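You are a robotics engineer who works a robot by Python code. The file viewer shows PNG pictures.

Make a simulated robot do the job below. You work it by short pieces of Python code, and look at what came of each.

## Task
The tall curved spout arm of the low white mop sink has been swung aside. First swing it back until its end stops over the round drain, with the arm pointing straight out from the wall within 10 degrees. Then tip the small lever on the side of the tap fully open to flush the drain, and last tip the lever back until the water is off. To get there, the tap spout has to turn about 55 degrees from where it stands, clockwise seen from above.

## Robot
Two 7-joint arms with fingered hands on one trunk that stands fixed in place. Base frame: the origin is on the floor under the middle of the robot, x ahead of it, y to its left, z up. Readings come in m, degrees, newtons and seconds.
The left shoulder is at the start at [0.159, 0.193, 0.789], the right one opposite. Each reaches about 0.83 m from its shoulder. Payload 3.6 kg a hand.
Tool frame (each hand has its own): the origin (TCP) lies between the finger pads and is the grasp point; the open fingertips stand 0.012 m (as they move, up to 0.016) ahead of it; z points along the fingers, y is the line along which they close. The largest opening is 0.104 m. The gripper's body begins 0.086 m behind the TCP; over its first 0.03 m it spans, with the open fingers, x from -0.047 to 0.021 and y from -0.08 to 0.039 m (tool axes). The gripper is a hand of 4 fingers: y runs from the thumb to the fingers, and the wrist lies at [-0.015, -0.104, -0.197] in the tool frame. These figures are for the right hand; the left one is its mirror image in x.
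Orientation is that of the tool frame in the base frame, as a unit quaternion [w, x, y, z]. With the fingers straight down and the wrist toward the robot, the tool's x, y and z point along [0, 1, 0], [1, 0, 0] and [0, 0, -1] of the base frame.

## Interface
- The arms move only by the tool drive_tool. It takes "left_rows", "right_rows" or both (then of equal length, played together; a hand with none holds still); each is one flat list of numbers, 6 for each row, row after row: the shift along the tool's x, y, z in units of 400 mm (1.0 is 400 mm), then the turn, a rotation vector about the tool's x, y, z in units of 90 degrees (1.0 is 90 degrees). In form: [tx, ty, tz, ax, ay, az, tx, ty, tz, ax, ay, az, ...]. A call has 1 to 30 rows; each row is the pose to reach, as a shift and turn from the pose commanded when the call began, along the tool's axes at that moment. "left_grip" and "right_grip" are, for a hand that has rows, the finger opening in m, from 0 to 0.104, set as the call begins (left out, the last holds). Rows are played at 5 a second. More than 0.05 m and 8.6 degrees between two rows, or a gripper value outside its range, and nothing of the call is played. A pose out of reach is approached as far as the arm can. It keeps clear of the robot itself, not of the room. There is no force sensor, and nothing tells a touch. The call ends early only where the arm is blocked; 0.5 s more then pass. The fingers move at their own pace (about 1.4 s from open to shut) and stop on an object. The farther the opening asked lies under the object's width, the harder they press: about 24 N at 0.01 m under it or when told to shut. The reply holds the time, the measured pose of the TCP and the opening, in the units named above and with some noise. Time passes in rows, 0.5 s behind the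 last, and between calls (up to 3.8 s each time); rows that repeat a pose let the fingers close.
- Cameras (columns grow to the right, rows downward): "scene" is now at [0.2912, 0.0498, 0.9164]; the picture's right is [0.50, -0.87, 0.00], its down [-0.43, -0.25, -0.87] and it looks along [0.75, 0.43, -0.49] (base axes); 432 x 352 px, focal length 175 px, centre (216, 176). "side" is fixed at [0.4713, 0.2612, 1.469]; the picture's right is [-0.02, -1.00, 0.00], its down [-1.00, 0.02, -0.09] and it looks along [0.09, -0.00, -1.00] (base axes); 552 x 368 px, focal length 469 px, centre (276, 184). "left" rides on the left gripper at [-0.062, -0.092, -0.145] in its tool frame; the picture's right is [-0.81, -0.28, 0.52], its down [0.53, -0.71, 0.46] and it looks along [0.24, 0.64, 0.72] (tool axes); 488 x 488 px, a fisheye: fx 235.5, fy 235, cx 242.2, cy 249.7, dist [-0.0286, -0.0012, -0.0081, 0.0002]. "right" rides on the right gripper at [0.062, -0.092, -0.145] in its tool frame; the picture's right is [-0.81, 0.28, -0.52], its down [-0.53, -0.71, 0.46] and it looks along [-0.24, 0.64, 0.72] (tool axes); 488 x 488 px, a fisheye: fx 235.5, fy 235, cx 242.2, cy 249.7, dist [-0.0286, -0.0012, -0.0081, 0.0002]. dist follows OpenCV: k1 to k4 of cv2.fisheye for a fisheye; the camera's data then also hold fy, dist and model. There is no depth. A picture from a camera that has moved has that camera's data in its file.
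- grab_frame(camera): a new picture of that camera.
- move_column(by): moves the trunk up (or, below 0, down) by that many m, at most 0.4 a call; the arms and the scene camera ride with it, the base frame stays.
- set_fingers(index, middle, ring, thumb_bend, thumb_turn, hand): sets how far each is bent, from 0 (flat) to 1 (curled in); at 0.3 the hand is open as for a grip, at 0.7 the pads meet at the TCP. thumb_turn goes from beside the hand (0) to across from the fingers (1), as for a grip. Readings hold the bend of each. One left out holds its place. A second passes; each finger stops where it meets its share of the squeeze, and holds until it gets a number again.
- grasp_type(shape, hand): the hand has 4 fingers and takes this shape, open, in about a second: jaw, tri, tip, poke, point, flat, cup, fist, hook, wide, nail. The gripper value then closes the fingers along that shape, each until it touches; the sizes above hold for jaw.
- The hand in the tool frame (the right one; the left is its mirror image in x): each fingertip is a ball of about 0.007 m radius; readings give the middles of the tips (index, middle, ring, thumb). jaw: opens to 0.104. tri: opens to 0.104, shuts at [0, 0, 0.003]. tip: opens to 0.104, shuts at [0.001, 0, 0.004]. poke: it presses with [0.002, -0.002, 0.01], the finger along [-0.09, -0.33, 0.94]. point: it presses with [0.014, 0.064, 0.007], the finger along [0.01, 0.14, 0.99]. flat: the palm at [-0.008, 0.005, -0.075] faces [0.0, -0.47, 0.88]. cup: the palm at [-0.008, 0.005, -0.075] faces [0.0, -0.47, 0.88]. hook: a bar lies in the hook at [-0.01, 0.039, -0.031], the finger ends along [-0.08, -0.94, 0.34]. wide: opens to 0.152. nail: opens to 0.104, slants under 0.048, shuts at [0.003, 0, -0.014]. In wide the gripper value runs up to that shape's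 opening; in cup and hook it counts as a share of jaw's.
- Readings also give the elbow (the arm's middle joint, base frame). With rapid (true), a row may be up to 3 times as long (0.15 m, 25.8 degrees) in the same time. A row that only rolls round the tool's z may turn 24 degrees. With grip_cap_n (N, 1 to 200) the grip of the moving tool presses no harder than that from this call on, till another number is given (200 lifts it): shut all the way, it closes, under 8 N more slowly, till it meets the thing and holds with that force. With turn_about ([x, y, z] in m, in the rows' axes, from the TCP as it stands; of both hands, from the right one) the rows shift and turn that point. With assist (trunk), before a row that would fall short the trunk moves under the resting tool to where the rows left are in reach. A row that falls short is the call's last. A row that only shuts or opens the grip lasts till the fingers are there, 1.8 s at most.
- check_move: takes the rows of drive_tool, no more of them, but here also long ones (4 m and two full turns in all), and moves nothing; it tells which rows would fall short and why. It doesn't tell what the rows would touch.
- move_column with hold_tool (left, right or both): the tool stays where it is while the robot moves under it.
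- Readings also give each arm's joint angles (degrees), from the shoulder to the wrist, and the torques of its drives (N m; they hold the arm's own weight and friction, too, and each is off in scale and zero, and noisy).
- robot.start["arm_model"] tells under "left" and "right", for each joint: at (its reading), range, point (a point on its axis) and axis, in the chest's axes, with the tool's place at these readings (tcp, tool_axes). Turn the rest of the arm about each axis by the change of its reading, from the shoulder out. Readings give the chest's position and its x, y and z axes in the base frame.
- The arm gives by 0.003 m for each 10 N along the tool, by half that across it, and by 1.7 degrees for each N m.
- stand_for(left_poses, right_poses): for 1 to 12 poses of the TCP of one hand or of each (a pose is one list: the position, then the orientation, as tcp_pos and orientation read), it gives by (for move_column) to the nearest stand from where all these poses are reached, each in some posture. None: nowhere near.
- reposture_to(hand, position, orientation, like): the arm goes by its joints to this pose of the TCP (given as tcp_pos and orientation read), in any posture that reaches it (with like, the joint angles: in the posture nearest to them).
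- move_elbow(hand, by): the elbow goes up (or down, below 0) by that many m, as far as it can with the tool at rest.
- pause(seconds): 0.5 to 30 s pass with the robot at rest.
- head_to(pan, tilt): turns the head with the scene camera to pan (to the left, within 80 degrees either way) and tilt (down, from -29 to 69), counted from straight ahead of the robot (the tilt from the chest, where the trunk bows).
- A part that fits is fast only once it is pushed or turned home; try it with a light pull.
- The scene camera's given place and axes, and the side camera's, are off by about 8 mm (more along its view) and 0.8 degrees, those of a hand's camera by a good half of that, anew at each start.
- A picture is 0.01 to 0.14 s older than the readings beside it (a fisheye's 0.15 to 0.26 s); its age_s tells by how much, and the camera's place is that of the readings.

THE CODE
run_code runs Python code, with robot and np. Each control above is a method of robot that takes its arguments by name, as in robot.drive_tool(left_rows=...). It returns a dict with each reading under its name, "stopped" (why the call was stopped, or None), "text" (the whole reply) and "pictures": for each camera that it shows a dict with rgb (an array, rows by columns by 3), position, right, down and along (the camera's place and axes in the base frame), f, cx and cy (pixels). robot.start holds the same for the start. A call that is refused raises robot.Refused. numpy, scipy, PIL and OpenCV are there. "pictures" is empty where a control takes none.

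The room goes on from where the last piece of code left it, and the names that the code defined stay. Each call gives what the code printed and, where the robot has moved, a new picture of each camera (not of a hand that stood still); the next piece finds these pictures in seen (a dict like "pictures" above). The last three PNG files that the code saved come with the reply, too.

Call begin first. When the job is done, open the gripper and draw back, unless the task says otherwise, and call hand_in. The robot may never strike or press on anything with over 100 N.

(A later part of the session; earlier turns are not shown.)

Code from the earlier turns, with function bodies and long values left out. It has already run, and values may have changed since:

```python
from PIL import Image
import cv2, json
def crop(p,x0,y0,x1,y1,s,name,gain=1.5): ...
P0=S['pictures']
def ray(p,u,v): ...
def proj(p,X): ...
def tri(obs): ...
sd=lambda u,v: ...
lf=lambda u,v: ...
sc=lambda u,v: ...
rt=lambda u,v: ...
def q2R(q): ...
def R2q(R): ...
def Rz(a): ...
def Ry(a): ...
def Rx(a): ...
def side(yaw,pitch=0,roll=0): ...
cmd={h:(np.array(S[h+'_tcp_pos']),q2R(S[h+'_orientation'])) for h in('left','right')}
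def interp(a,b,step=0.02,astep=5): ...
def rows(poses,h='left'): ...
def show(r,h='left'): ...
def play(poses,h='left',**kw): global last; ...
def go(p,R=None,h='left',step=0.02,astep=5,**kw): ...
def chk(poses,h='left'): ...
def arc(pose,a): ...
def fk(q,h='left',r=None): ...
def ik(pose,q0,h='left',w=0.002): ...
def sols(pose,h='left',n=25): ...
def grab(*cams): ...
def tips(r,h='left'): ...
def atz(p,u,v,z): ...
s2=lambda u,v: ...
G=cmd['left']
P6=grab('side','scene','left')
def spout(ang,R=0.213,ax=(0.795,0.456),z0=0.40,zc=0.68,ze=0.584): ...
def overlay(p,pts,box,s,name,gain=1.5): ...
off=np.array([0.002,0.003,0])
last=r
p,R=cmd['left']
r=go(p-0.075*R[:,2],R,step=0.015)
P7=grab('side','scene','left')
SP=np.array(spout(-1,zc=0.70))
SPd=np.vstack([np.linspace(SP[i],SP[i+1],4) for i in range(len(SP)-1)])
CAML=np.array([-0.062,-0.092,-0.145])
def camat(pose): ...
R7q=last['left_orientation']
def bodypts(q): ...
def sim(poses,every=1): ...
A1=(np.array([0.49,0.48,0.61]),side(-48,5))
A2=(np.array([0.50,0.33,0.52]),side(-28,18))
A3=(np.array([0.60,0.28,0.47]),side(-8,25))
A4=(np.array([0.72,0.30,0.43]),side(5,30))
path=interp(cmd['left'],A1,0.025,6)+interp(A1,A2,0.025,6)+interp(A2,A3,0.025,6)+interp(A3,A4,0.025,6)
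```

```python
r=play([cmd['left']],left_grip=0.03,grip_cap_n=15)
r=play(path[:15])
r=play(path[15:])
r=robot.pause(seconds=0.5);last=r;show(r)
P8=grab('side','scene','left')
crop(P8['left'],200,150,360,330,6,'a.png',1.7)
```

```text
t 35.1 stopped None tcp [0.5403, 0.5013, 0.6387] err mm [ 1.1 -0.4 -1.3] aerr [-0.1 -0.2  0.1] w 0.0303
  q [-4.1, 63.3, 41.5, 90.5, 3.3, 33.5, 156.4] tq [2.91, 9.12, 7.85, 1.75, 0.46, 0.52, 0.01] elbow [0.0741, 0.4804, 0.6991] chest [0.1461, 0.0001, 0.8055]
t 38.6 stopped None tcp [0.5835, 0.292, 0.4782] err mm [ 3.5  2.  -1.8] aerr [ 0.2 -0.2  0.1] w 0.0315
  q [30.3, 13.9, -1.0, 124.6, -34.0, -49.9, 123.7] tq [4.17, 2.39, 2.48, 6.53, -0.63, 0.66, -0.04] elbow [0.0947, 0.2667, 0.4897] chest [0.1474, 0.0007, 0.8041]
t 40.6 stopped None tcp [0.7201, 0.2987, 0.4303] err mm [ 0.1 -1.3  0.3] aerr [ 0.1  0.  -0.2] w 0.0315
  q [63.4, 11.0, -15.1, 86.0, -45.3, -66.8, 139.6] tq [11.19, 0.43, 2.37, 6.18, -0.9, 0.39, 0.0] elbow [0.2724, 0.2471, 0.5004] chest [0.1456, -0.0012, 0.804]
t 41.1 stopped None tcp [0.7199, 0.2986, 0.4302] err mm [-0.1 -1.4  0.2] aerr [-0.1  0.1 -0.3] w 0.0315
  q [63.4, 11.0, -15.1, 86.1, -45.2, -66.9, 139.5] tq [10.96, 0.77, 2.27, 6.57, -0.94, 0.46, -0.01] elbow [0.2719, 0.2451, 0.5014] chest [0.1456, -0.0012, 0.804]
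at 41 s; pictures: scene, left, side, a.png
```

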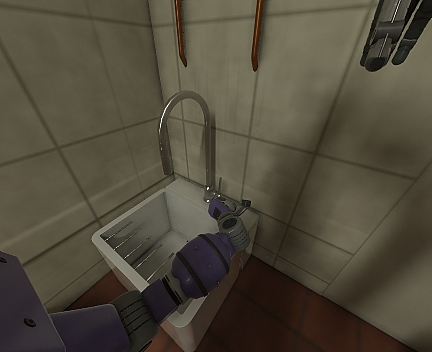

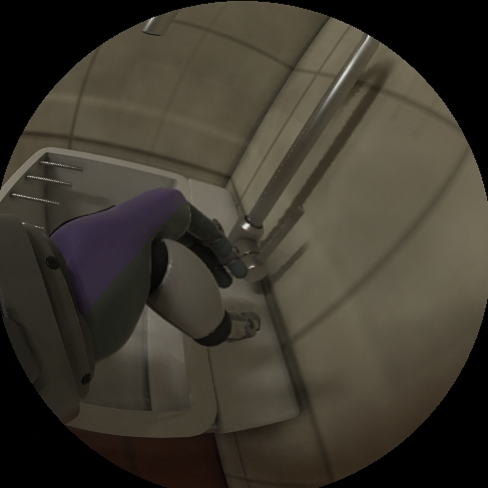

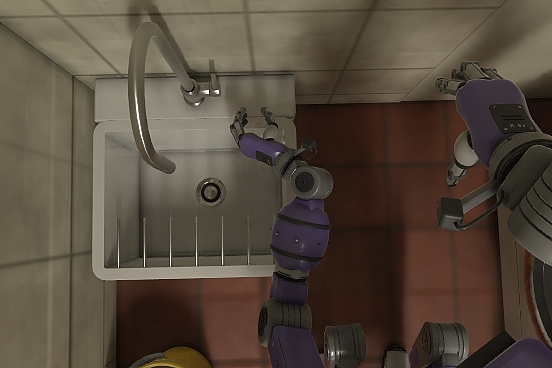

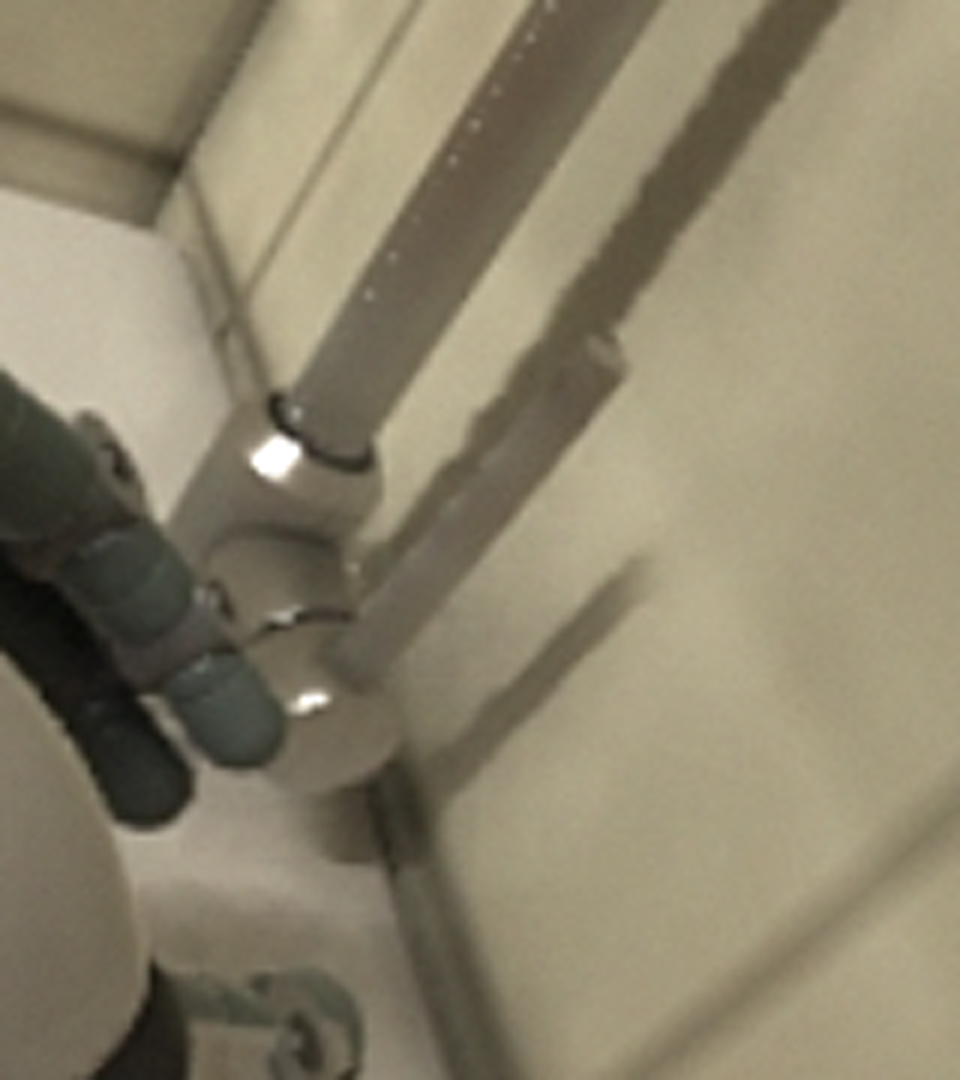

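```python
A5=(np.array([0.725,0.345,0.405]),side(-12,22))
pp=interp(cmd['left'],A5,0.015,5);sim(pp)
for X in ([0.798,0.398,0.367],[0.798,0.39,0.475]):print(proj(camat(A5),X))
r=play(pp,left_grip=0.09)
r=robot.pause(seconds=0.8);last=r;show(r)
P9=grab('side','scene','left')
crop(P9['left'],210,150,370,330,6,'a.png',1.7)
```

```text
[0.721 0.311 0.424] [ 61.  14. -15.  86. -43. -60. 141.] 0.0 elb [0.26 0.26 0.5 ] wr [0.54 0.2  0.5 ] spout 0.116 zmin 0.387
[0.722 0.322 0.418] [ 59.  18. -14.  86. -41. -53. 143.] 0.0 elb [0.25 0.28 0.5 ] wr [0.53 0.23 0.49] spout 0.104 zmin 0.38
[0.724 0.334 0.411] [ 58.  21. -14.  84. -40. -46. 145.] 0.0 elb [0.24 0.3  0.51] wr [0.53 0.26 0.48] spout 0.092 zmin 0.373
[0.725 0.345 0.405] [ 57.  24. -13.  82. -41. -37. 149.] 0.0 elb [0.23 0.31 0.51] wr [0.52 0.28 0.47] spout 0.08 zmin 0.367
[248.2101 270.0239]
[314.9692 207.1479]
t 42.2 stopped None tcp [0.7256, 0.345, 0.4039] err mm [ 0.6  0.  -1.1] aerr [-0.2  0.1 -0. ] w 0.0894
  q [57.1, 23.7, -13.2, 81.5, -40.5, -37.5, 148.8] tq [9.67, 4.9, 3.99, 6.54, -0.64, 0.44, 0.02] elbow [0.2345, 0.3127, 0.5083] chest [0.1472, 0.0014, 0.803]
t 43.0 stopped None tcp [0.7257, 0.3448, 0.4043] err mm [ 0.7 -0.2 -0.7] aerr [-0.1  0.1  0. ] w 0.0895
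  q [57.2, 23.7, -13.3, 81.6, -40.5, -37.7, 148.8] tq [10.43, 4.25, 3.68, 6.1, -0.74, 0.4, -0.02] elbow [0.2345, 0.3127, 0.5083] chest [0.1472, 0.0014, 0.803]
at 43 s; pictures: scene, left, side, a.png
```

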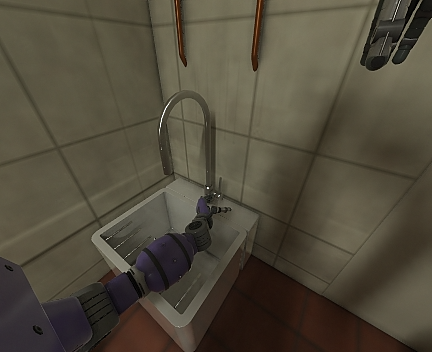

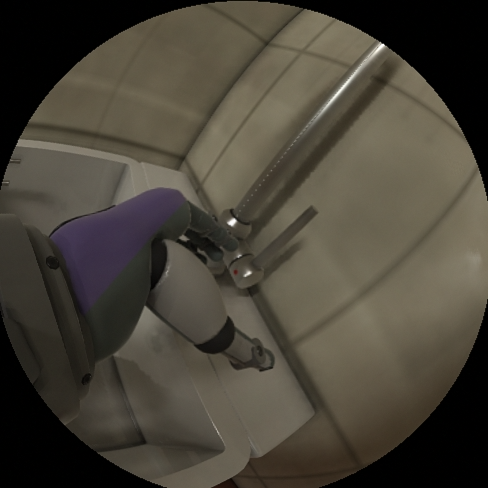

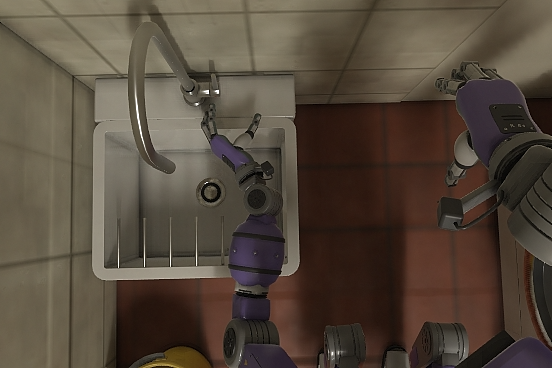

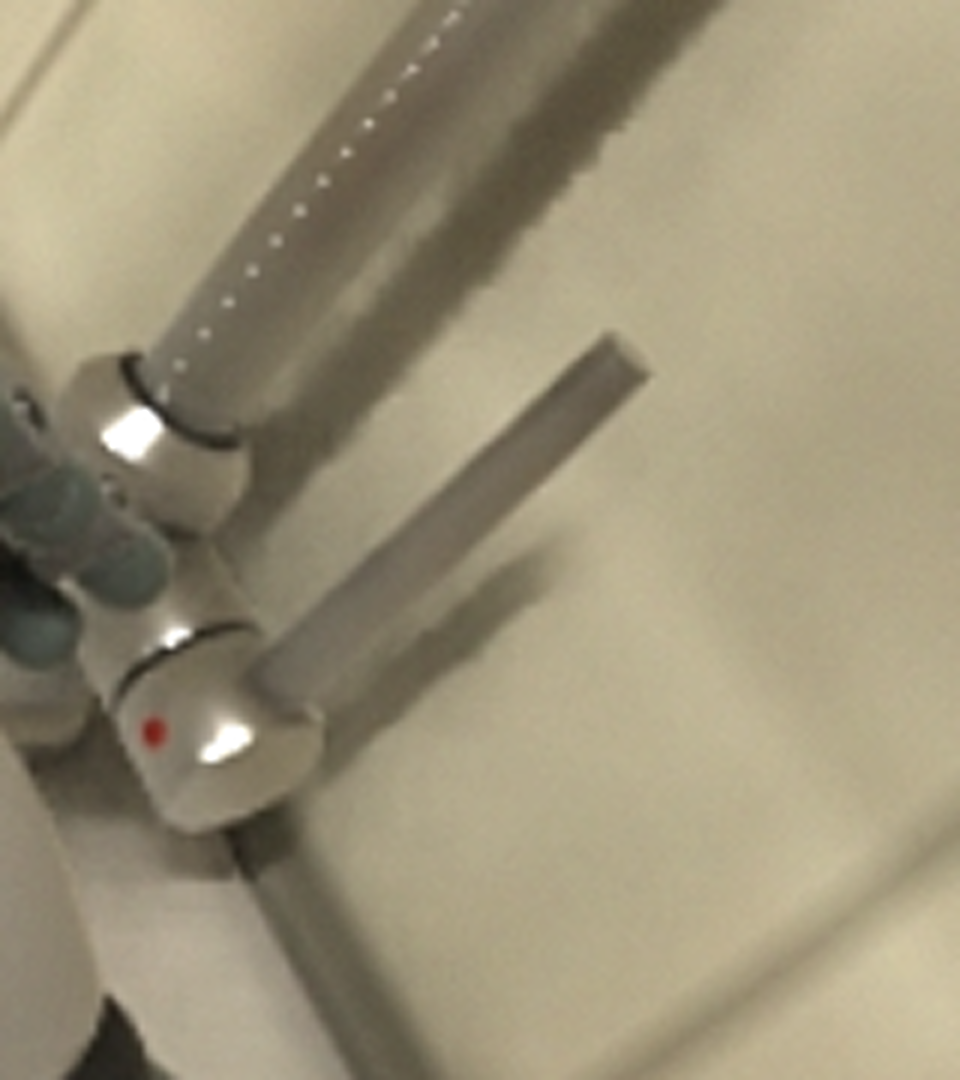

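```python
l8=lambda u,v:(P8['left'],200+(u+.5)/6-.5,150+(v+.5)/6-.5)
l9=lambda u,v:(P9['left'],210+(u+.5)/6-.5,150+(v+.5)/6-.5)
SIDE=dict(P0['side']);SIDE['position']=SIDE['position']-np.array([0.002,0.003,0])
sdd=lambda u,v:(SIDE,130+u/5-.4,v/5-.4)
print('tip',tri([l8(603,350),l9(630,354)]),tri([l8(603,350),l9(630,354),sdd(417,372)]))
print('root',tri([l8(350,662),l9(278,690)]),tri([l8(350,662),l9(278,690),sdd(426,440)]))
print('cap face',tri([l8(335,752),l9(252,775)]),tri([l8(335,752),l9(252,775),sdd(448,450)]))
print('riser root',tri([l8(328,428),l9(187,398)]),tri([l8(328,428),l9(187,398),sdd(295,435)]))
T=tips(last);print(T)
print([ (proj(P9['left'],t)-[210,150]+.5)*6 for t in T])
crop(P9['side'],170,50,280,170,8,'a.png')
print([ (proj(SIDE,t)-[170,50]+.5)*8 for t in T])
```

```text
tip (array([0.7848, 0.3806, 0.4766]), [0.0002, 0.0002]) (array([0.7961, 0.3882, 0.4735]), [0.004, 0.0013, 0.0028])
root (array([0.7833, 0.3857, 0.3898]), [0.0006, 0.0006]) (array([0.7947, 0.3949, 0.3808]), [0.0034, 0.0022, 0.0016])
cap face (array([0.7908, 0.3812, 0.3687]), [0.0017, 0.0017]) (array([0.7963, 0.386 , 0.3636]), [0.0022, 0.0021, 0.0009])
riser root (array([0.7882, 0.4493, 0.4035]), [0.0007, 0.0007]) (array([0.793 , 0.4541, 0.4005]), [0.0018, 0.0007, 0.0013])
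[[0.7425 0.3944 0.4086]
 [0.736  0.396  0.393 ]
 [0.7262 0.3989 0.379 ]
 [0.7174 0.2925 0.4031]]
[array([144.5998, 566.1204]), array([ 56.437 , 622.9659]), array([-42.364, 662.968]), array([ 328.3687, 1231.6441])]
[array([355.4342, 459.8267]), array([357.473 , 495.1707]), array([354.0529, 539.4385]), array([712.3769, 541.6237])]
at 43 s; pictures: a.png
```

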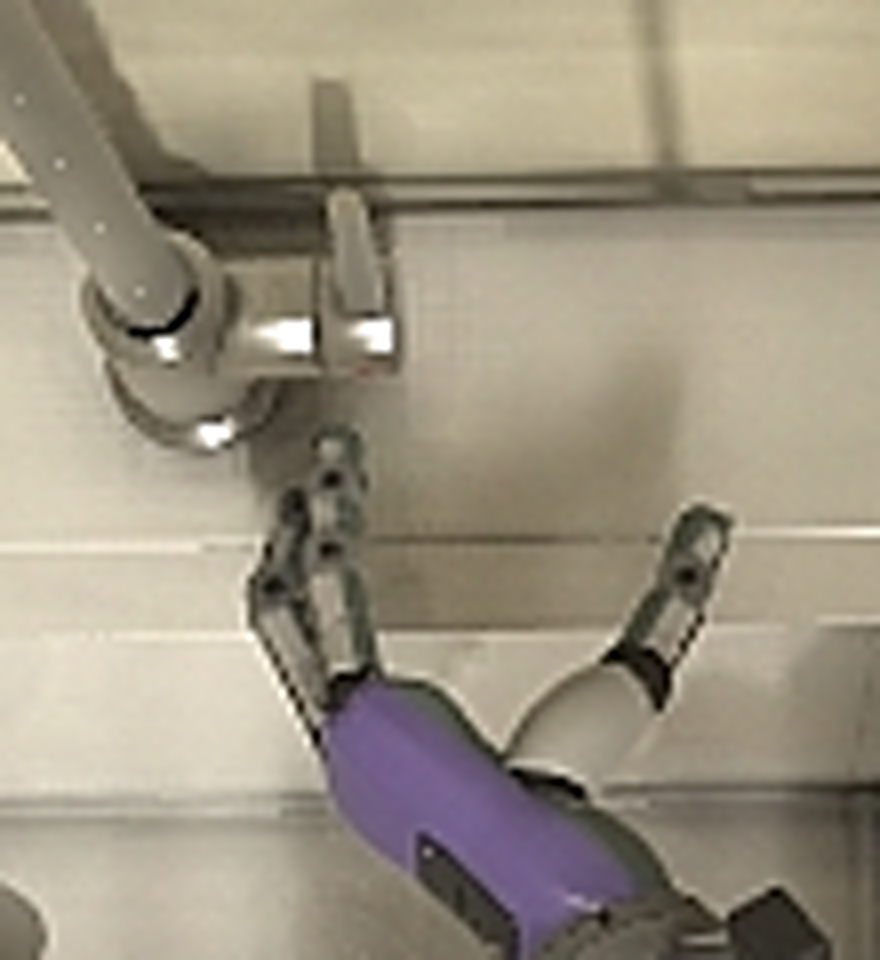

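```python
PIV=np.array([0.792,0.398,0.366])
def roll(pose,a,piv=None):
    piv=PIV if piv is None else piv
    return (piv+Rx(a)@(pose[0]-piv),Rx(a)@pose[1])
RL=Rx(4)@side(0,8)
L0=(np.array([0.796,0.3865,0.455]),RL)
Lpre=(L0[0]-0.035*RL[:,2],RL)
Lpre0=(np.array([0.735,0.37,0.455]),Rx(2)@side(-4,12))
pp=interp(cmd['left'],Lpre0,0.015,5)+interp(Lpre0,Lpre,0.01,5)
full=pp+[L0]+[roll(L0,a) for a in range(5,41,5)]
sim(full);chk(full)
r=play([cmd['left']],left_grip=0.038)
r=play(pp)
r=robot.pause(seconds=0.8);last=r;show(r)
def look(tag=None):
    P=grab('side','scene','left')
    crop(P['left'],170,190,350,370,5,'a.png',1.7)
    crop(P['side'],170,50,280,170,8,'b.png')
    return P
P10=look()
```

```text
[0.728 0.351 0.418] [ 57.  23. -12.  82. -44. -38. 151.] 0.0 elb [0.24 0.31 0.51] wr [0.52 0.28 0.47] spout 0.077 zmin 0.379
[0.73  0.358 0.43 ] [ 57.  22. -11.  83. -48. -39. 154.] 0.0 elb [0.24 0.3  0.5 ] wr [0.52 0.28 0.47] spout 0.074 zmin 0.391
[0.732 0.364 0.442] [ 58.  21.  -9.  82. -52. -39. 157.] 0.0 elb [0.24 0.3  0.5 ] wr [0.53 0.28 0.47] spout 0.07 zmin 0.404
[0.735 0.37  0.455] [ 58.  20.  -9.  82. -56. -40. 160.] 0.0 elb [0.24 0.29 0.5 ] wr [0.53 0.28 0.48] spout 0.067 zmin 0.416
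[0.742 0.374 0.456] [ 60.  19.  -9.  79. -59. -40. 163.] 0.0 elb [0.25 0.29 0.5 ] wr [0.54 0.28 0.47] spout 0.06 zmin 0.415
[0.748 0.378 0.457] [ 62.  18.  -9.  77. -62. -40. 166.] 0.0 elb [0.26 0.29 0.51] wr [0.55 0.28 0.47] spout 0.053 zmin 0.412
[0.755 0.382 0.459] [ 63.  18.  -9.  74. -66. -40. 170.] 0.0 elb [0.27 0.29 0.51] wr [0.56 0.28 0.47] spout 0.046 zmin 0.408
[0.761 0.386 0.46 ] [ 65.  15.  -6.  70. -71. -38. 172.] 0.0 elb [0.28 0.27 0.51] wr [0.56 0.28 0.47] spout 0.039 zmin 0.405
[0.796 0.386 0.455] [ 73.   4.  12.  59. -89. -25. 172.] 0.025 elb [0.32 0.22 0.52] wr [0.6  0.28 0.47] spout 0.01 zmin 0.406
[0.796 0.379 0.454] [ 73.   6.   7.  59. -90. -29. 172.] 0.053 elb [0.32 0.23 0.52] wr [0.6  0.27 0.46] spout 0.015 zmin 0.402
[0.796 0.371 0.452] [ 72.   8.   1.  58. -90. -33. 172.] 0.079 elb [0.32 0.24 0.52] wr [0.6  0.27 0.46] spout 0.021 zmin 0.397
[0.796 0.364 0.449] [ 73.  10.  -5.  57. -90. -37. 172.] 0.102 elb [0.32 0.25 0.52] wr [0.6  0.26 0.45] spout 0.028 zmin 0.391
[0.796 0.357 0.446] [ 73.  12. -11.  55. -90. -41. 172.] 0.124 elb [0.32 0.25 0.52] wr [0.6  0.25 0.44] spout 0.035 zmin 0.383
[0.796 0.35  0.442] [ 74.  14. -17.  53. -90. -45. 172.] 0.144 elb [0.32 0.26 0.53] wr [0.6  0.25 0.43] spout 0.042 zmin 0.374
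[0.796 0.344 0.437] [ 75.  15. -23.  51. -90. -49. 172.] 0.162 elb [0.33 0.26 0.53] wr [0.59 0.24 0.43] spout 0.049 zmin 0.365
[0.796 0.338 0.432] [ 77.  16. -29.  48. -90. -52. 172.] 0.179 elb [0.33 0.27 0.54] wr [0.59 0.24 0.42] spout 0.057 zmin 0.355
[0.796 0.332 0.427] [ 79.  17. -35.  44. -90. -55. 172.] 0.195 elb [0.34 0.27 0.54] wr [0.59 0.24 0.41] spout 0.064 zmin 0.345
left hand would fall short: row 17 (row 17: the arm is stretched; short by 0.01 m and 5.0 degrees; no clear posture reaches the last pose from here; it does with the tool turned by [-4.0, 21.0, -21.0] degrees about the base axes; with assist the robot looks for a place from which the rows are in reach)
left fingertips at the last pose, as now bent (base frame): [[0.802, 0.367, 0.467], [0.8, 0.378, 0.455], [0.793, 0.39, 0.445], [0.8, 0.295, 0.39]]
t 44.5 stopped None tcp [0.7257, 0.3447, 0.4043] err mm [ 0.7 -0.3 -0.7] aerr [-0.1  0.1  0. ] w 0.0367
  q [57.2, 23.7, -13.3, 81.6, -40.5, -37.7, 148.8] tq [10.28, 4.71, 3.9, 6.29, -0.75, 0.42, -0.01] elbow [0.2345, 0.3127, 0.5083] chest [0.1472, 0.0014, 0.803]
t 46.6 stopped None tcp [0.7617, 0.3874, 0.4588] err mm [ 0.4  1.2 -1.1] aerr [ 0.1 -0.2 -0.1] w 0.0368
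  q [65.2, 13.0, -1.8, 69.2, -74.9, -34.4, 172.0] tq [11.95, 3.05, 2.1, 6.74, -0.64, 0.15, -0.08] elbow [0.2803, 0.263, 0.5115] chest [0.147, 0.0014, 0.8035]
t 47.4 stopped None tcp [0.762, 0.3876, 0.4589] err mm [ 0.7  1.4 -1. ] aerr [-0.  -0.  -0.2] w 0.0368
  q [65.3, 13.0, -1.7, 69.2, -74.7, -34.3, 171.8] tq [11.75, 3.67, 2.05, 6.54, -0.71, 0.16, -0.03] elbow [0.2803, 0.263, 0.5115] chest [0.1471, 0.0014, 0.8034]
at 47 s; pictures: scene, left, side, a.png, b.png
```

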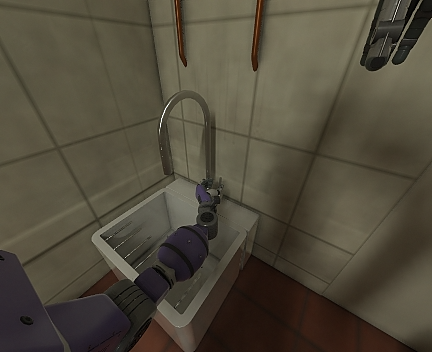

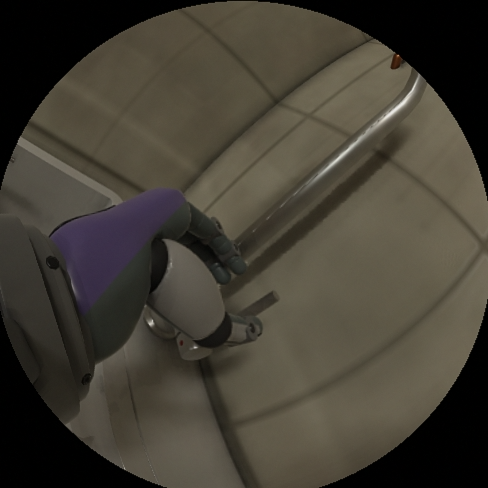

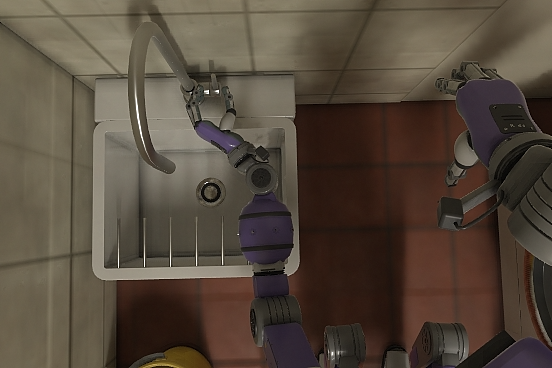

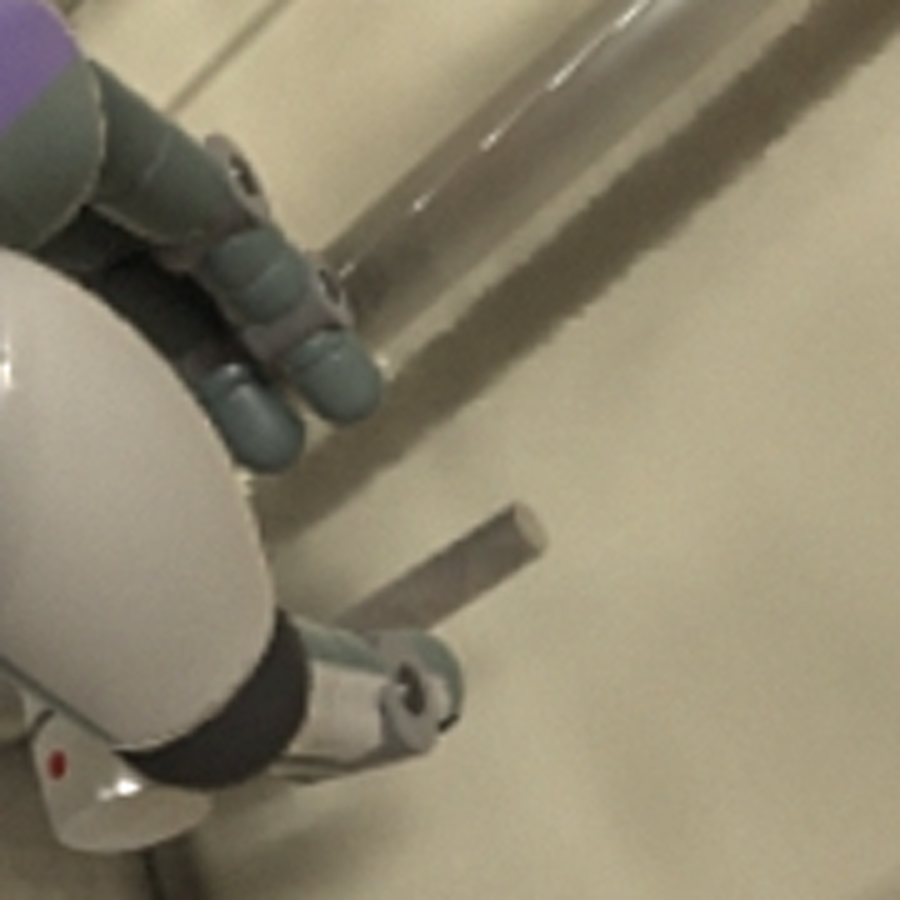

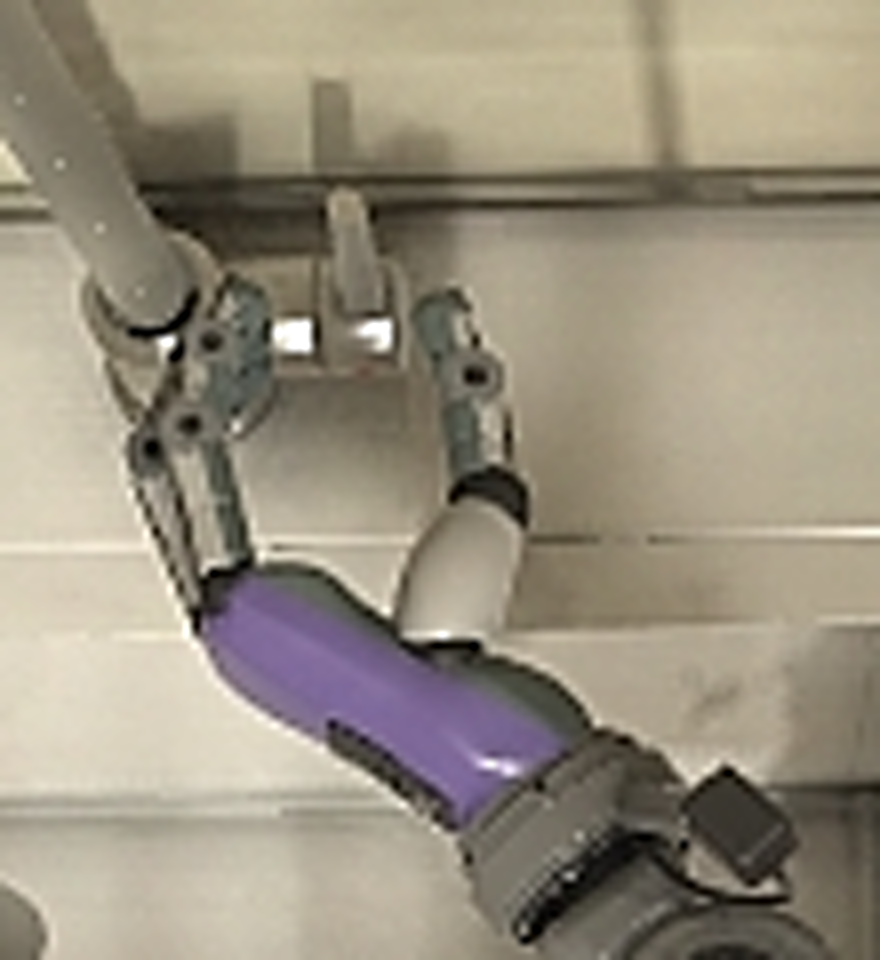

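```python
for a in (0,15,30):
    print(a);_=sols(roll(L0,a),n=30)
```

```text
0
38 [ 73.  15.  -9.  57. 103.  37.   0.] elb [0.32 0.27 0.53] wr [0.6  0.28 0.46]
14 [ 99.  37. -86.  57. 150.  65.  26.] elb [0.37 0.36 0.62] wr [0.6  0.28 0.46]
9 [  88.   34.  -62.   57.  -43.  -59. -163.] elb [0.35 0.35 0.59] wr [0.6  0.28 0.46]
7 [ 89. -16.  64.  57. 135. -13. -98.] elb [0.37 0.13 0.57] wr [0.6  0.28 0.46]
5 [ 106.   36. -101.   57.  159.   67.   32.] elb [0.39 0.36 0.64] wr [0.6  0.28 0.46]
1 [  85.  -13.   54.   57.  163.  -11. -118.] elb [0.36 0.14 0.55] wr [0.6  0.28 0.46]
0 [ -64.  147.   57.   57.   -9.  -70. -138.] elb [0.41 0.34 0.67] wr [0.6  0.28 0.46]
0 [  79.   27.  -36.   57.  -58.  -50. -172.] elb [0.33 0.32 0.56] wr [0.6  0.28 0.46]
0 [  81.  -11.   45.   57. -164.  -11. -144.] elb [0.35 0.16 0.54] wr [0.6  0.28 0.46]
0 [ -64.  147.   57.   57.   -9.  -70. -138.] elb [0.41 0.34 0.67] wr [0.6  0.28 0.46]
15
38 [ 89.  28. -66.  48. 126.  64.  16.] elb [0.36 0.32 0.58] wr [0.6  0.26 0.43]
37 [ 76.  14. -16.  48.  85.  45.   9.] elb [0.33 0.26 0.53] wr [0.6  0.26 0.43]
13 [ 103.   29. -102.   48.  151.   73.   27.] elb [0.39 0.32 0.62] wr [0.6  0.26 0.43]
13 [  76.   -0.   19.   48. -138.  -31. -159.] elb [0.33 0.2  0.53] wr [0.6  0.26 0.43]
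10 [  76.    1.   14.   48. -132.  -32. -162.] elb [0.33 0.21 0.53] wr [0.6  0.26 0.43]
9 [  88.  -14.   63.   48.  146.  -29. -121.] elb [0.37 0.14 0.56] wr [0.6  0.26 0.43]
6 [  75.    5.    6.   48. -121.  -35. -166.] elb [0.33 0.22 0.53] wr [0.6  0.26 0.43]
5 [  84.   25.  -52.   48.  -64.  -59. -167.] elb [0.35 0.31 0.56] wr [0.6  0.26 0.43]
5 [  85.  -12.   54.   48.  159.  -28. -127.] elb [0.36 0.15 0.55] wr [0.6  0.26 0.43]
2 [  76.   13.  -14.   48.  -97.  -44. -170.] elb [0.33 0.26 0.53] wr [0.6  0.26 0.43]
30
27 [ 82.  11. -21.  29.  67.  55.  18.] elb [0.36 0.24 0.55] wr [0.6  0.25 0.39]
27 [ 86.  16. -48.  29.  95.  62.  17.] elb [0.37 0.26 0.56] wr [0.6  0.25 0.39]
22 [  98.   19. -103.   29.  142.   74.   24.] elb [0.39 0.27 0.59] wr [0.6  0.25 0.39]
16 [  81.    3.   10.   29. -148.  -49. -155.] elb [0.36 0.22 0.55] wr [0.6  0.25 0.39]
15 [  81.    3.   11.   29. -149.  -48. -154.] elb [0.36 0.21 0.55] wr [0.6  0.25 0.39]
14 [  81.    6.   -3.   29. -133.  -51. -158.] elb [0.36 0.23 0.55] wr [0.6  0.25 0.39]
10 [  83.   12.  -28.   29. -105.  -57. -162.] elb [0.36 0.25 0.55] wr [0.6  0.25 0.39]
10 [  88.   -6.   57.   29.  154.  -48. -138.] elb [0.37 0.18 0.56] wr [0.6  0.25 0.39]
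9 [  85.   15.  -43.   29.  -90.  -61. -163.] elb [0.36 0.26 0.56] wr [0.6  0.25 0.39]
7 [  87.   -6.   55.   29.  157.  -48. -139.] elb [0.37 0.18 0.56] wr [0.6  0.25 0.39]
at 47 s; pictures: none, as the robot has not moved
```

```python
qn=np.array(last['left_joint angles'])
def flip(q): return np.array([*q[:4],q[4]+180,-q[5],q[6]-180])
for pos,yaw,pit in [((0.66,0.30,0.47),-30,10),((0.66,0.27,0.48),-35,5),((0.66,0.24,0.48),-40,5),((0.66,0.24,0.48),-45,10)]:
    F=(np.array(pos),side(yaw,pit))
    q=qn
    for ps in interp(cmd['left'],F): q,e=ik(ps,q,w=0.01)
    q2,e2=ik(F,flip(q));dev=[np.linalg.norm(fk(q+(q2-q)*s)[0]-F[0]) for s in np.linspace(0,1,11)]
    print(pos,yaw,q.round(0),q2.round(0),round(e2,4),'dev',round(max(dev),3),fk(q)[2][[3,5]].round(2).tolist())
```

```text
(0.66, 0.3, 0.47) -30 [ 40.  33.  -9. 102. -42. -22. 159.] [ 40.  33.  -9. 102. 138.  22. -21.] 0.0 dev 0.085 [[0.15, 0.36, 0.52], [0.44, 0.31, 0.49]]
(0.66, 0.27, 0.48) -35 [ 40.  29.  -8. 101. -50. -14. 166.] [ 40.  29.  -7. 101. 130.  14. -14.] 0.0 dev 0.056 [[0.15, 0.34, 0.51], [0.44, 0.3, 0.48]]
(0.66, 0.24, 0.48) -40 [ 42.  30. -11. 101. -49. -12. 165.] [ 42.  30. -11. 101. 131.  12. -15.] 0.0 dev 0.047 [[0.16, 0.35, 0.52], [0.44, 0.29, 0.48]]
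(0.66, 0.24, 0.48) -45 [ 44.  40. -17. 102. -37. -14. 159.] [ 44.  40. -17. 102. 143.  14. -21.] 0.0 dev 0.053 [[0.17, 0.39, 0.54], [0.45, 0.31, 0.5]]
at 47 s; pictures: none, as the robot has not moved
```

```python
F0=(np.array([0.72,0.36,0.465]),side(-10,14))
F=(np.array([0.66,0.26,0.49]),side(-37,5))
pp=interp(cmd['left'],F0,0.015,5)+interp(F0,F,0.02,5)
sim(pp,2)
r=play(pp)
if not r['stopped']:
    q=np.array(r['left_joint angles']);q2,e=ik(F,flip(q));print(q,q2.round(0),e)
    print('dev',max(np.linalg.norm(fk(q+(q2-q)*s)[0]-F[0]) for s in np.linspace(0,1,11)))
```

```text
[0.751 0.38  0.461] [ 62.  14.  -2.  76. -66. -34. 163.] 0.0 elb [0.26 0.27 0.5 ] wr [0.55 0.28 0.47] spout 0.049 zmin 0.413
[0.73  0.367 0.464] [ 56.  19.  -5.  86. -49. -36. 152.] 0.0 elb [0.23 0.29 0.5 ] wr [0.52 0.29 0.49] spout 0.07 zmin 0.425
[0.71  0.343 0.469] [ 51.  24.  -6.  94. -41. -34. 149.] 0.0 elb [0.21 0.32 0.5 ] wr [0.49 0.29 0.5 ] spout 0.092 zmin 0.43
[0.69  0.31  0.478] [ 46.  27.  -7.  99. -39. -26. 151.] 0.0 elb [0.18 0.33 0.51] wr [0.47 0.29 0.5 ] spout 0.105 zmin 0.436
[0.67  0.277 0.486] [ 42.  28.  -7. 102. -39. -18. 153.] 0.0 elb [0.16 0.34 0.51] wr [0.45 0.29 0.49] spout 0.116 zmin 0.434
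[0.66 0.26 0.49] [ 40.  29.  -6. 103. -39. -13. 154.] 0.0 elb [0.15 0.34 0.51] wr [0.44 0.3  0.49] spout 0.124 zmin 0.432
t 49.7 stopped None tcp [0.6598, 0.2608, 0.4891] err mm [-0.2  0.8 -0.9] aerr [ 0.1 -0.   0.1] w 0.0368
  q [40.4, 27.0, -4.6, 102.4, -33.6, -11.5, 146.6] tq [6.49, 5.41, 3.91, 6.07, -0.23, 0.7, 0.04] elbow [0.152, 0.3335, 0.5103] chest [0.1471, 0.0015, 0.8034]
[ 40.4  27.   -4.6 102.4 -33.6 -11.5 146.6] [ 40.  27.  -5. 103. 147.  12. -33.] 1.2145366848555048e-07
dev 0.04369405284291256
at 50 s; pictures: scene, left, side
```

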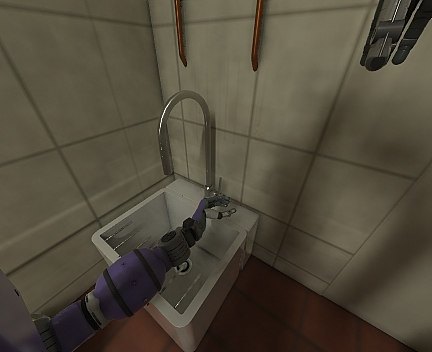

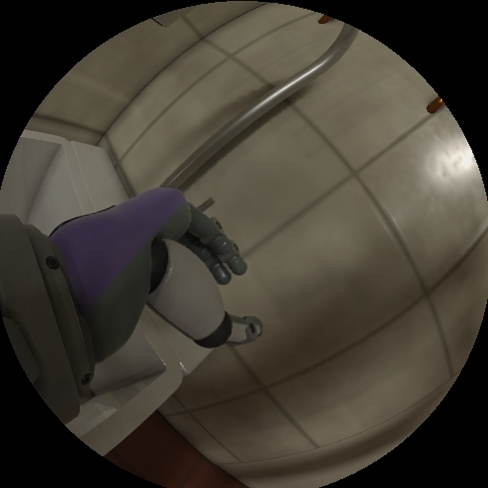

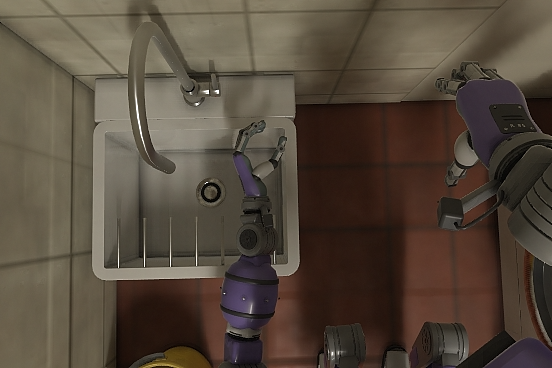

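```python
r=robot.reposture_to(hand='left',position=[float(x) for x in F[0]],orientation=R2q(F[1]),like=[float(x) for x in q2]);last=r;cmd['left']=F;show(r)
P=grab('scene','side','right')
crop(P['scene'],60,150,280,350,4,'a.png')
crop(P['right'],0,150,200,450,4,'b.png')
```

```text
t 53.8 stopped None tcp [0.66, 0.2586, 0.4898] err mm [ 0.  -1.4 -0.2] aerr [-0.2  0.1 -0.2] w 0.0368
  q [40.4, 28.2, -5.7, 102.7, 143.3, 12.1, -28.9] tq [6.48, 5.79, 4.22, 6.68, -0.37, -0.2, -0.05] elbow [0.1533, 0.3393, 0.5113] chest [0.1471, 0.0014, 0.8034]
at 54 s; pictures: scene, side, a.png, b.png
```

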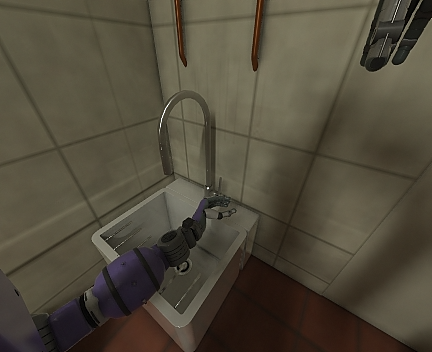

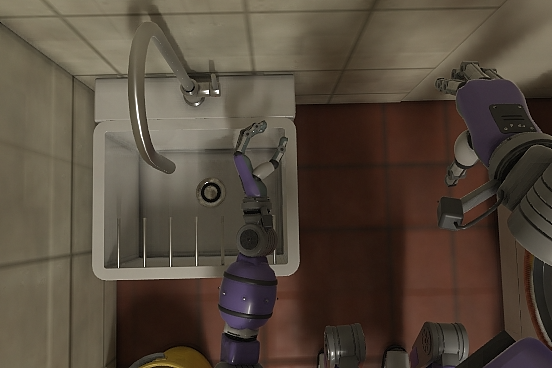

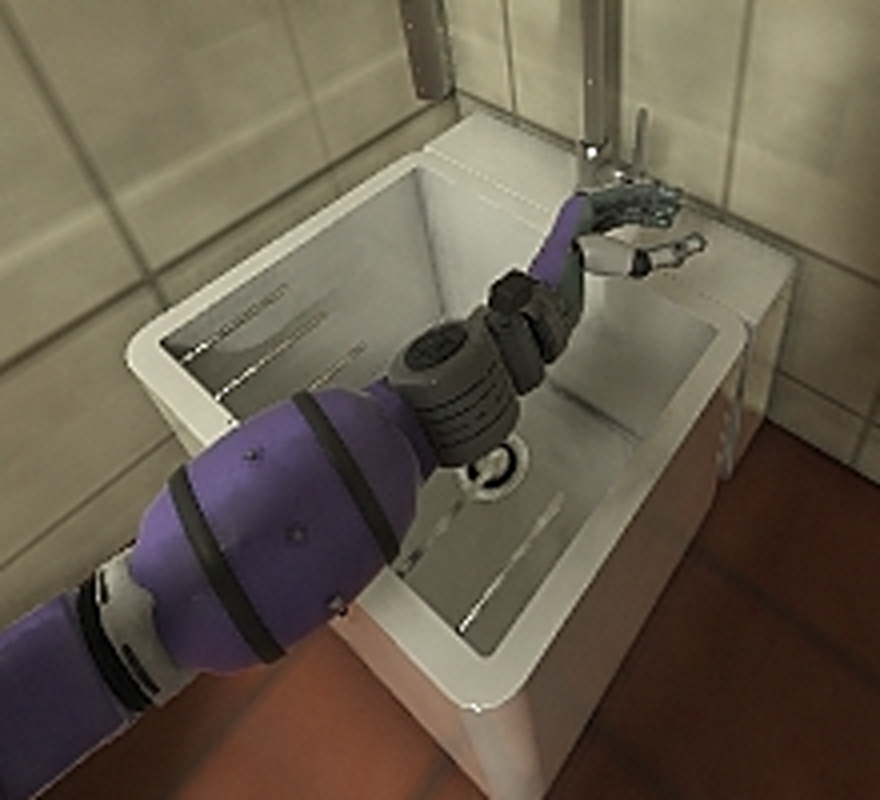

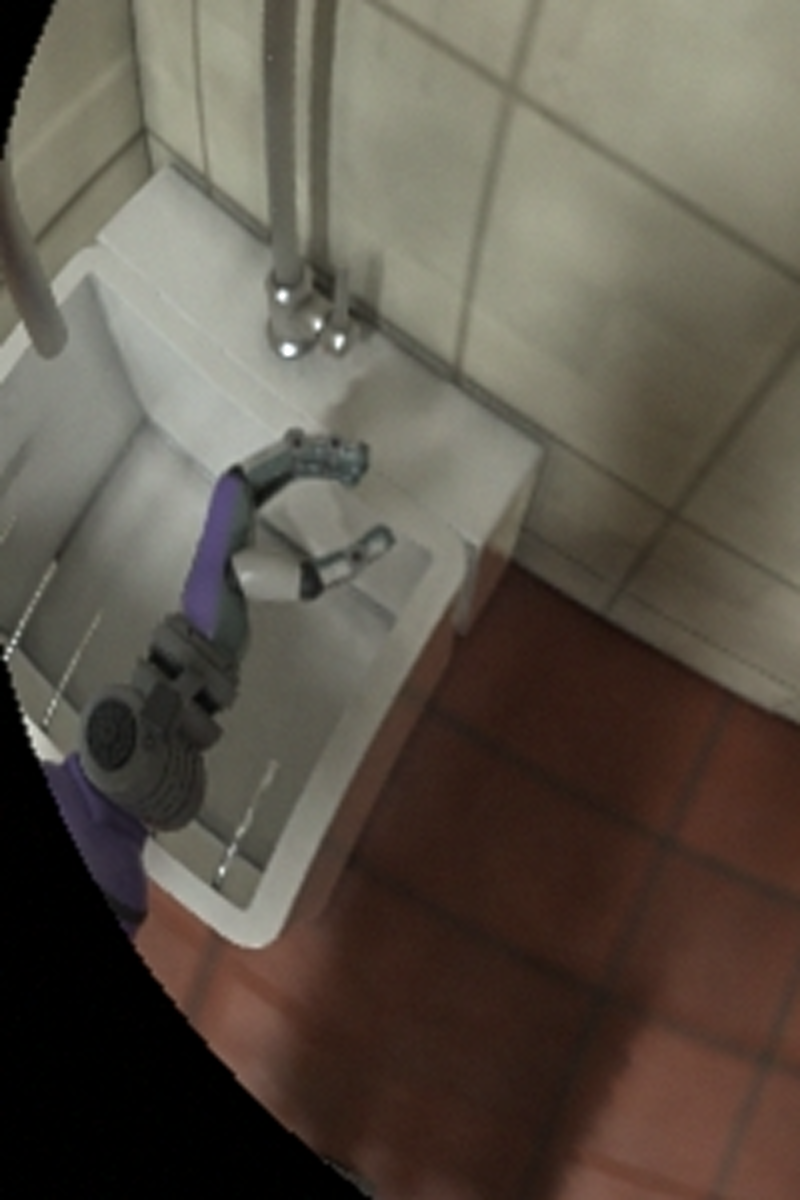

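```python
RL=Rx(2)@side(-6,10)
L0=(np.array([0.796,0.386,0.455]),RL)
Lpre=(np.array([0.762,0.387,0.459]),RL)
pp=interp(cmd['left'],F0,0.02,5)+interp(F0,Lpre,0.012,5)
full=pp+[L0]+[roll(L0,a) for a in range(5,46,5)]
sim(full);chk(full)
r=play(pp,left_grip=0.032)
r=robot.pause(seconds=0.8);last=r;show(r)
P11=look()
```

```text
[0.67  0.277 0.486] [ 42.  27.  -6. 102. 143.  17. -30.] 0.0 elb [0.16 0.33 0.51] wr [0.45 0.29 0.49] spout 0.116 zmin 0.434
[0.68  0.293 0.482] [ 44.  26.  -6. 101. 143.  21. -31.] 0.0 elb [0.17 0.33 0.51] wr [0.46 0.29 0.5 ] spout 0.11 zmin 0.435
[0.69  0.31  0.478] [ 46.  25.  -5.  99. 142.  25. -32.] 0.0 elb [0.18 0.32 0.5 ] wr [0.47 0.29 0.5 ] spout 0.105 zmin 0.436
[0.7   0.327 0.473] [ 48.  24.  -5.  96. 141.  29. -33.] 0.0 elb [0.19 0.32 0.5 ] wr [0.48 0.29 0.5 ] spout 0.101 zmin 0.434
[0.71  0.343 0.469] [ 51.  22.  -5.  94. 140.  32. -33.] 0.0 elb [0.21 0.31 0.5 ] wr [0.49 0.29 0.5 ] spout 0.092 zmin 0.43
[0.72  0.36  0.465] [ 54.  20.  -4.  90. 138.  36. -34.] 0.0 elb [0.22 0.3  0.5 ] wr [0.51 0.29 0.5 ] spout 0.079 zmin 0.426
[0.728 0.365 0.464] [ 55.  19.  -3.  87. 135.  34. -32.] 0.0 elb [0.23 0.3  0.5 ] wr [0.52 0.29 0.49] spout 0.07 zmin 0.425
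[0.737 0.371 0.463] [ 57.  18.  -3.  84. 132.  33. -30.] 0.0 elb [0.24 0.29 0.5 ] wr [0.53 0.3  0.49] spout 0.061 zmin 0.423
[0.745 0.376 0.461] [ 59.  17.  -2.  81. 128.  31. -27.] 0.0 elb [0.25 0.29 0.5 ] wr [0.54 0.3  0.48] spout 0.052 zmin 0.422
[0.754 0.382 0.46 ] [ 61.  16.  -1.  77. 124.  30. -24.] 0.0 elb [0.26 0.28 0.5 ] wr [0.55 0.3  0.48] spout 0.043 zmin 0.42
[0.762 0.387 0.459] [ 63.  16.  -1.  74. 119.  29. -19.] 0.0 elb [0.27 0.28 0.51] wr [0.56 0.3  0.48] spout 0.033 zmin 0.416
[0.796 0.386 0.455] [ 71.  15.  -2.  62. 111.  27. -12.] 0.0 elb [0.31 0.27 0.52] wr [0.59 0.3  0.47] spout 0.005 zmin 0.412
[0.796 0.378 0.454] [ 71.  15.  -5.  61. 103.  29.  -7.] 0.0 elb [0.31 0.27 0.52] wr [0.59 0.29 0.46] spout 0.01 zmin 0.403
[0.796 0.371 0.452] [71. 15. -8. 59. 97. 32. -3.] 0.0 elb [0.31 0.27 0.52] wr [0.59 0.29 0.45] spout 0.016 zmin 0.393
[0.796 0.363 0.449] [ 72.  16. -12.  56.  91.  35.   1.] 0.0 elb [0.31 0.27 0.53] wr [0.59 0.28 0.44] spout 0.022 zmin 0.383
[0.796 0.356 0.446] [ 73.  16. -15.  53.  86.  38.   3.] 0.0 elb [0.32 0.27 0.53] wr [0.59 0.27 0.43] spout 0.029 zmin 0.372
[0.796 0.35  0.442] [ 74.  16. -18.  50.  82.  42.   5.] 0.0 elb [0.32 0.27 0.53] wr [0.59 0.27 0.42] spout 0.036 zmin 0.361
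[0.796 0.343 0.437] [ 76.  15. -21.  45.  78.  45.   7.] 0.0 elb [0.33 0.27 0.53] wr [0.59 0.26 0.41] spout 0.043 zmin 0.349
[0.796 0.337 0.432] [ 78.  15. -24.  40.  74.  49.   9.] 0.0 elb [0.34 0.26 0.54] wr [0.59 0.26 0.4 ] spout 0.05 zmin 0.338
[0.796 0.332 0.426] [ 80.  14. -27.  33.  70.  53.  12.] 0.0 elb [0.35 0.25 0.54] wr [0.59 0.26 0.39] spout 0.057 zmin 0.325
[0.796 0.327 0.42 ] [ 85.  11. -31.  22.  66.  58.  16.] 0.0 elb [0.37 0.24 0.56] wr [0.59 0.26 0.37] spout 0.064 zmin 0.313
every row is in reach
left fingertips at the last pose, as now bent (base frame): [[0.804, 0.34, 0.443], [0.801, 0.353, 0.431], [0.794, 0.365, 0.422], [0.796, 0.308, 0.4]]
t 56.3 stopped None tcp [0.7612, 0.3871, 0.458] err mm [-0.8  0.1 -1. ] aerr [-0.1 -0.3 -0.2] w 0.0341
  q [63.2, 15.4, -0.3, 72.9, 117.5, 27.8, -18.3] tq [11.33, 4.65, 2.43, 7.08, -0.49, 0.05, -0.07] elbow [0.2669, 0.277, 0.5059] chest [0.1466, 0.0001, 0.8051]
t 57.1 stopped None tcp [0.7612, 0.3871, 0.4582] err mm [-0.8  0.1 -0.8] aerr [-0.1 -0.3 -0.2] w 0.0341
  q [63.2, 15.4, -0.4, 73.0, 117.7, 27.9, -18.5] tq [11.76, 4.63, 2.4, 6.74, -0.58, 0.01, -0.01] elbow [0.2669, 0.277, 0.5059] chest [0.1466, 0.0001, 0.8051]
at 57 s; pictures: scene, left, side, a.png, b.png
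```

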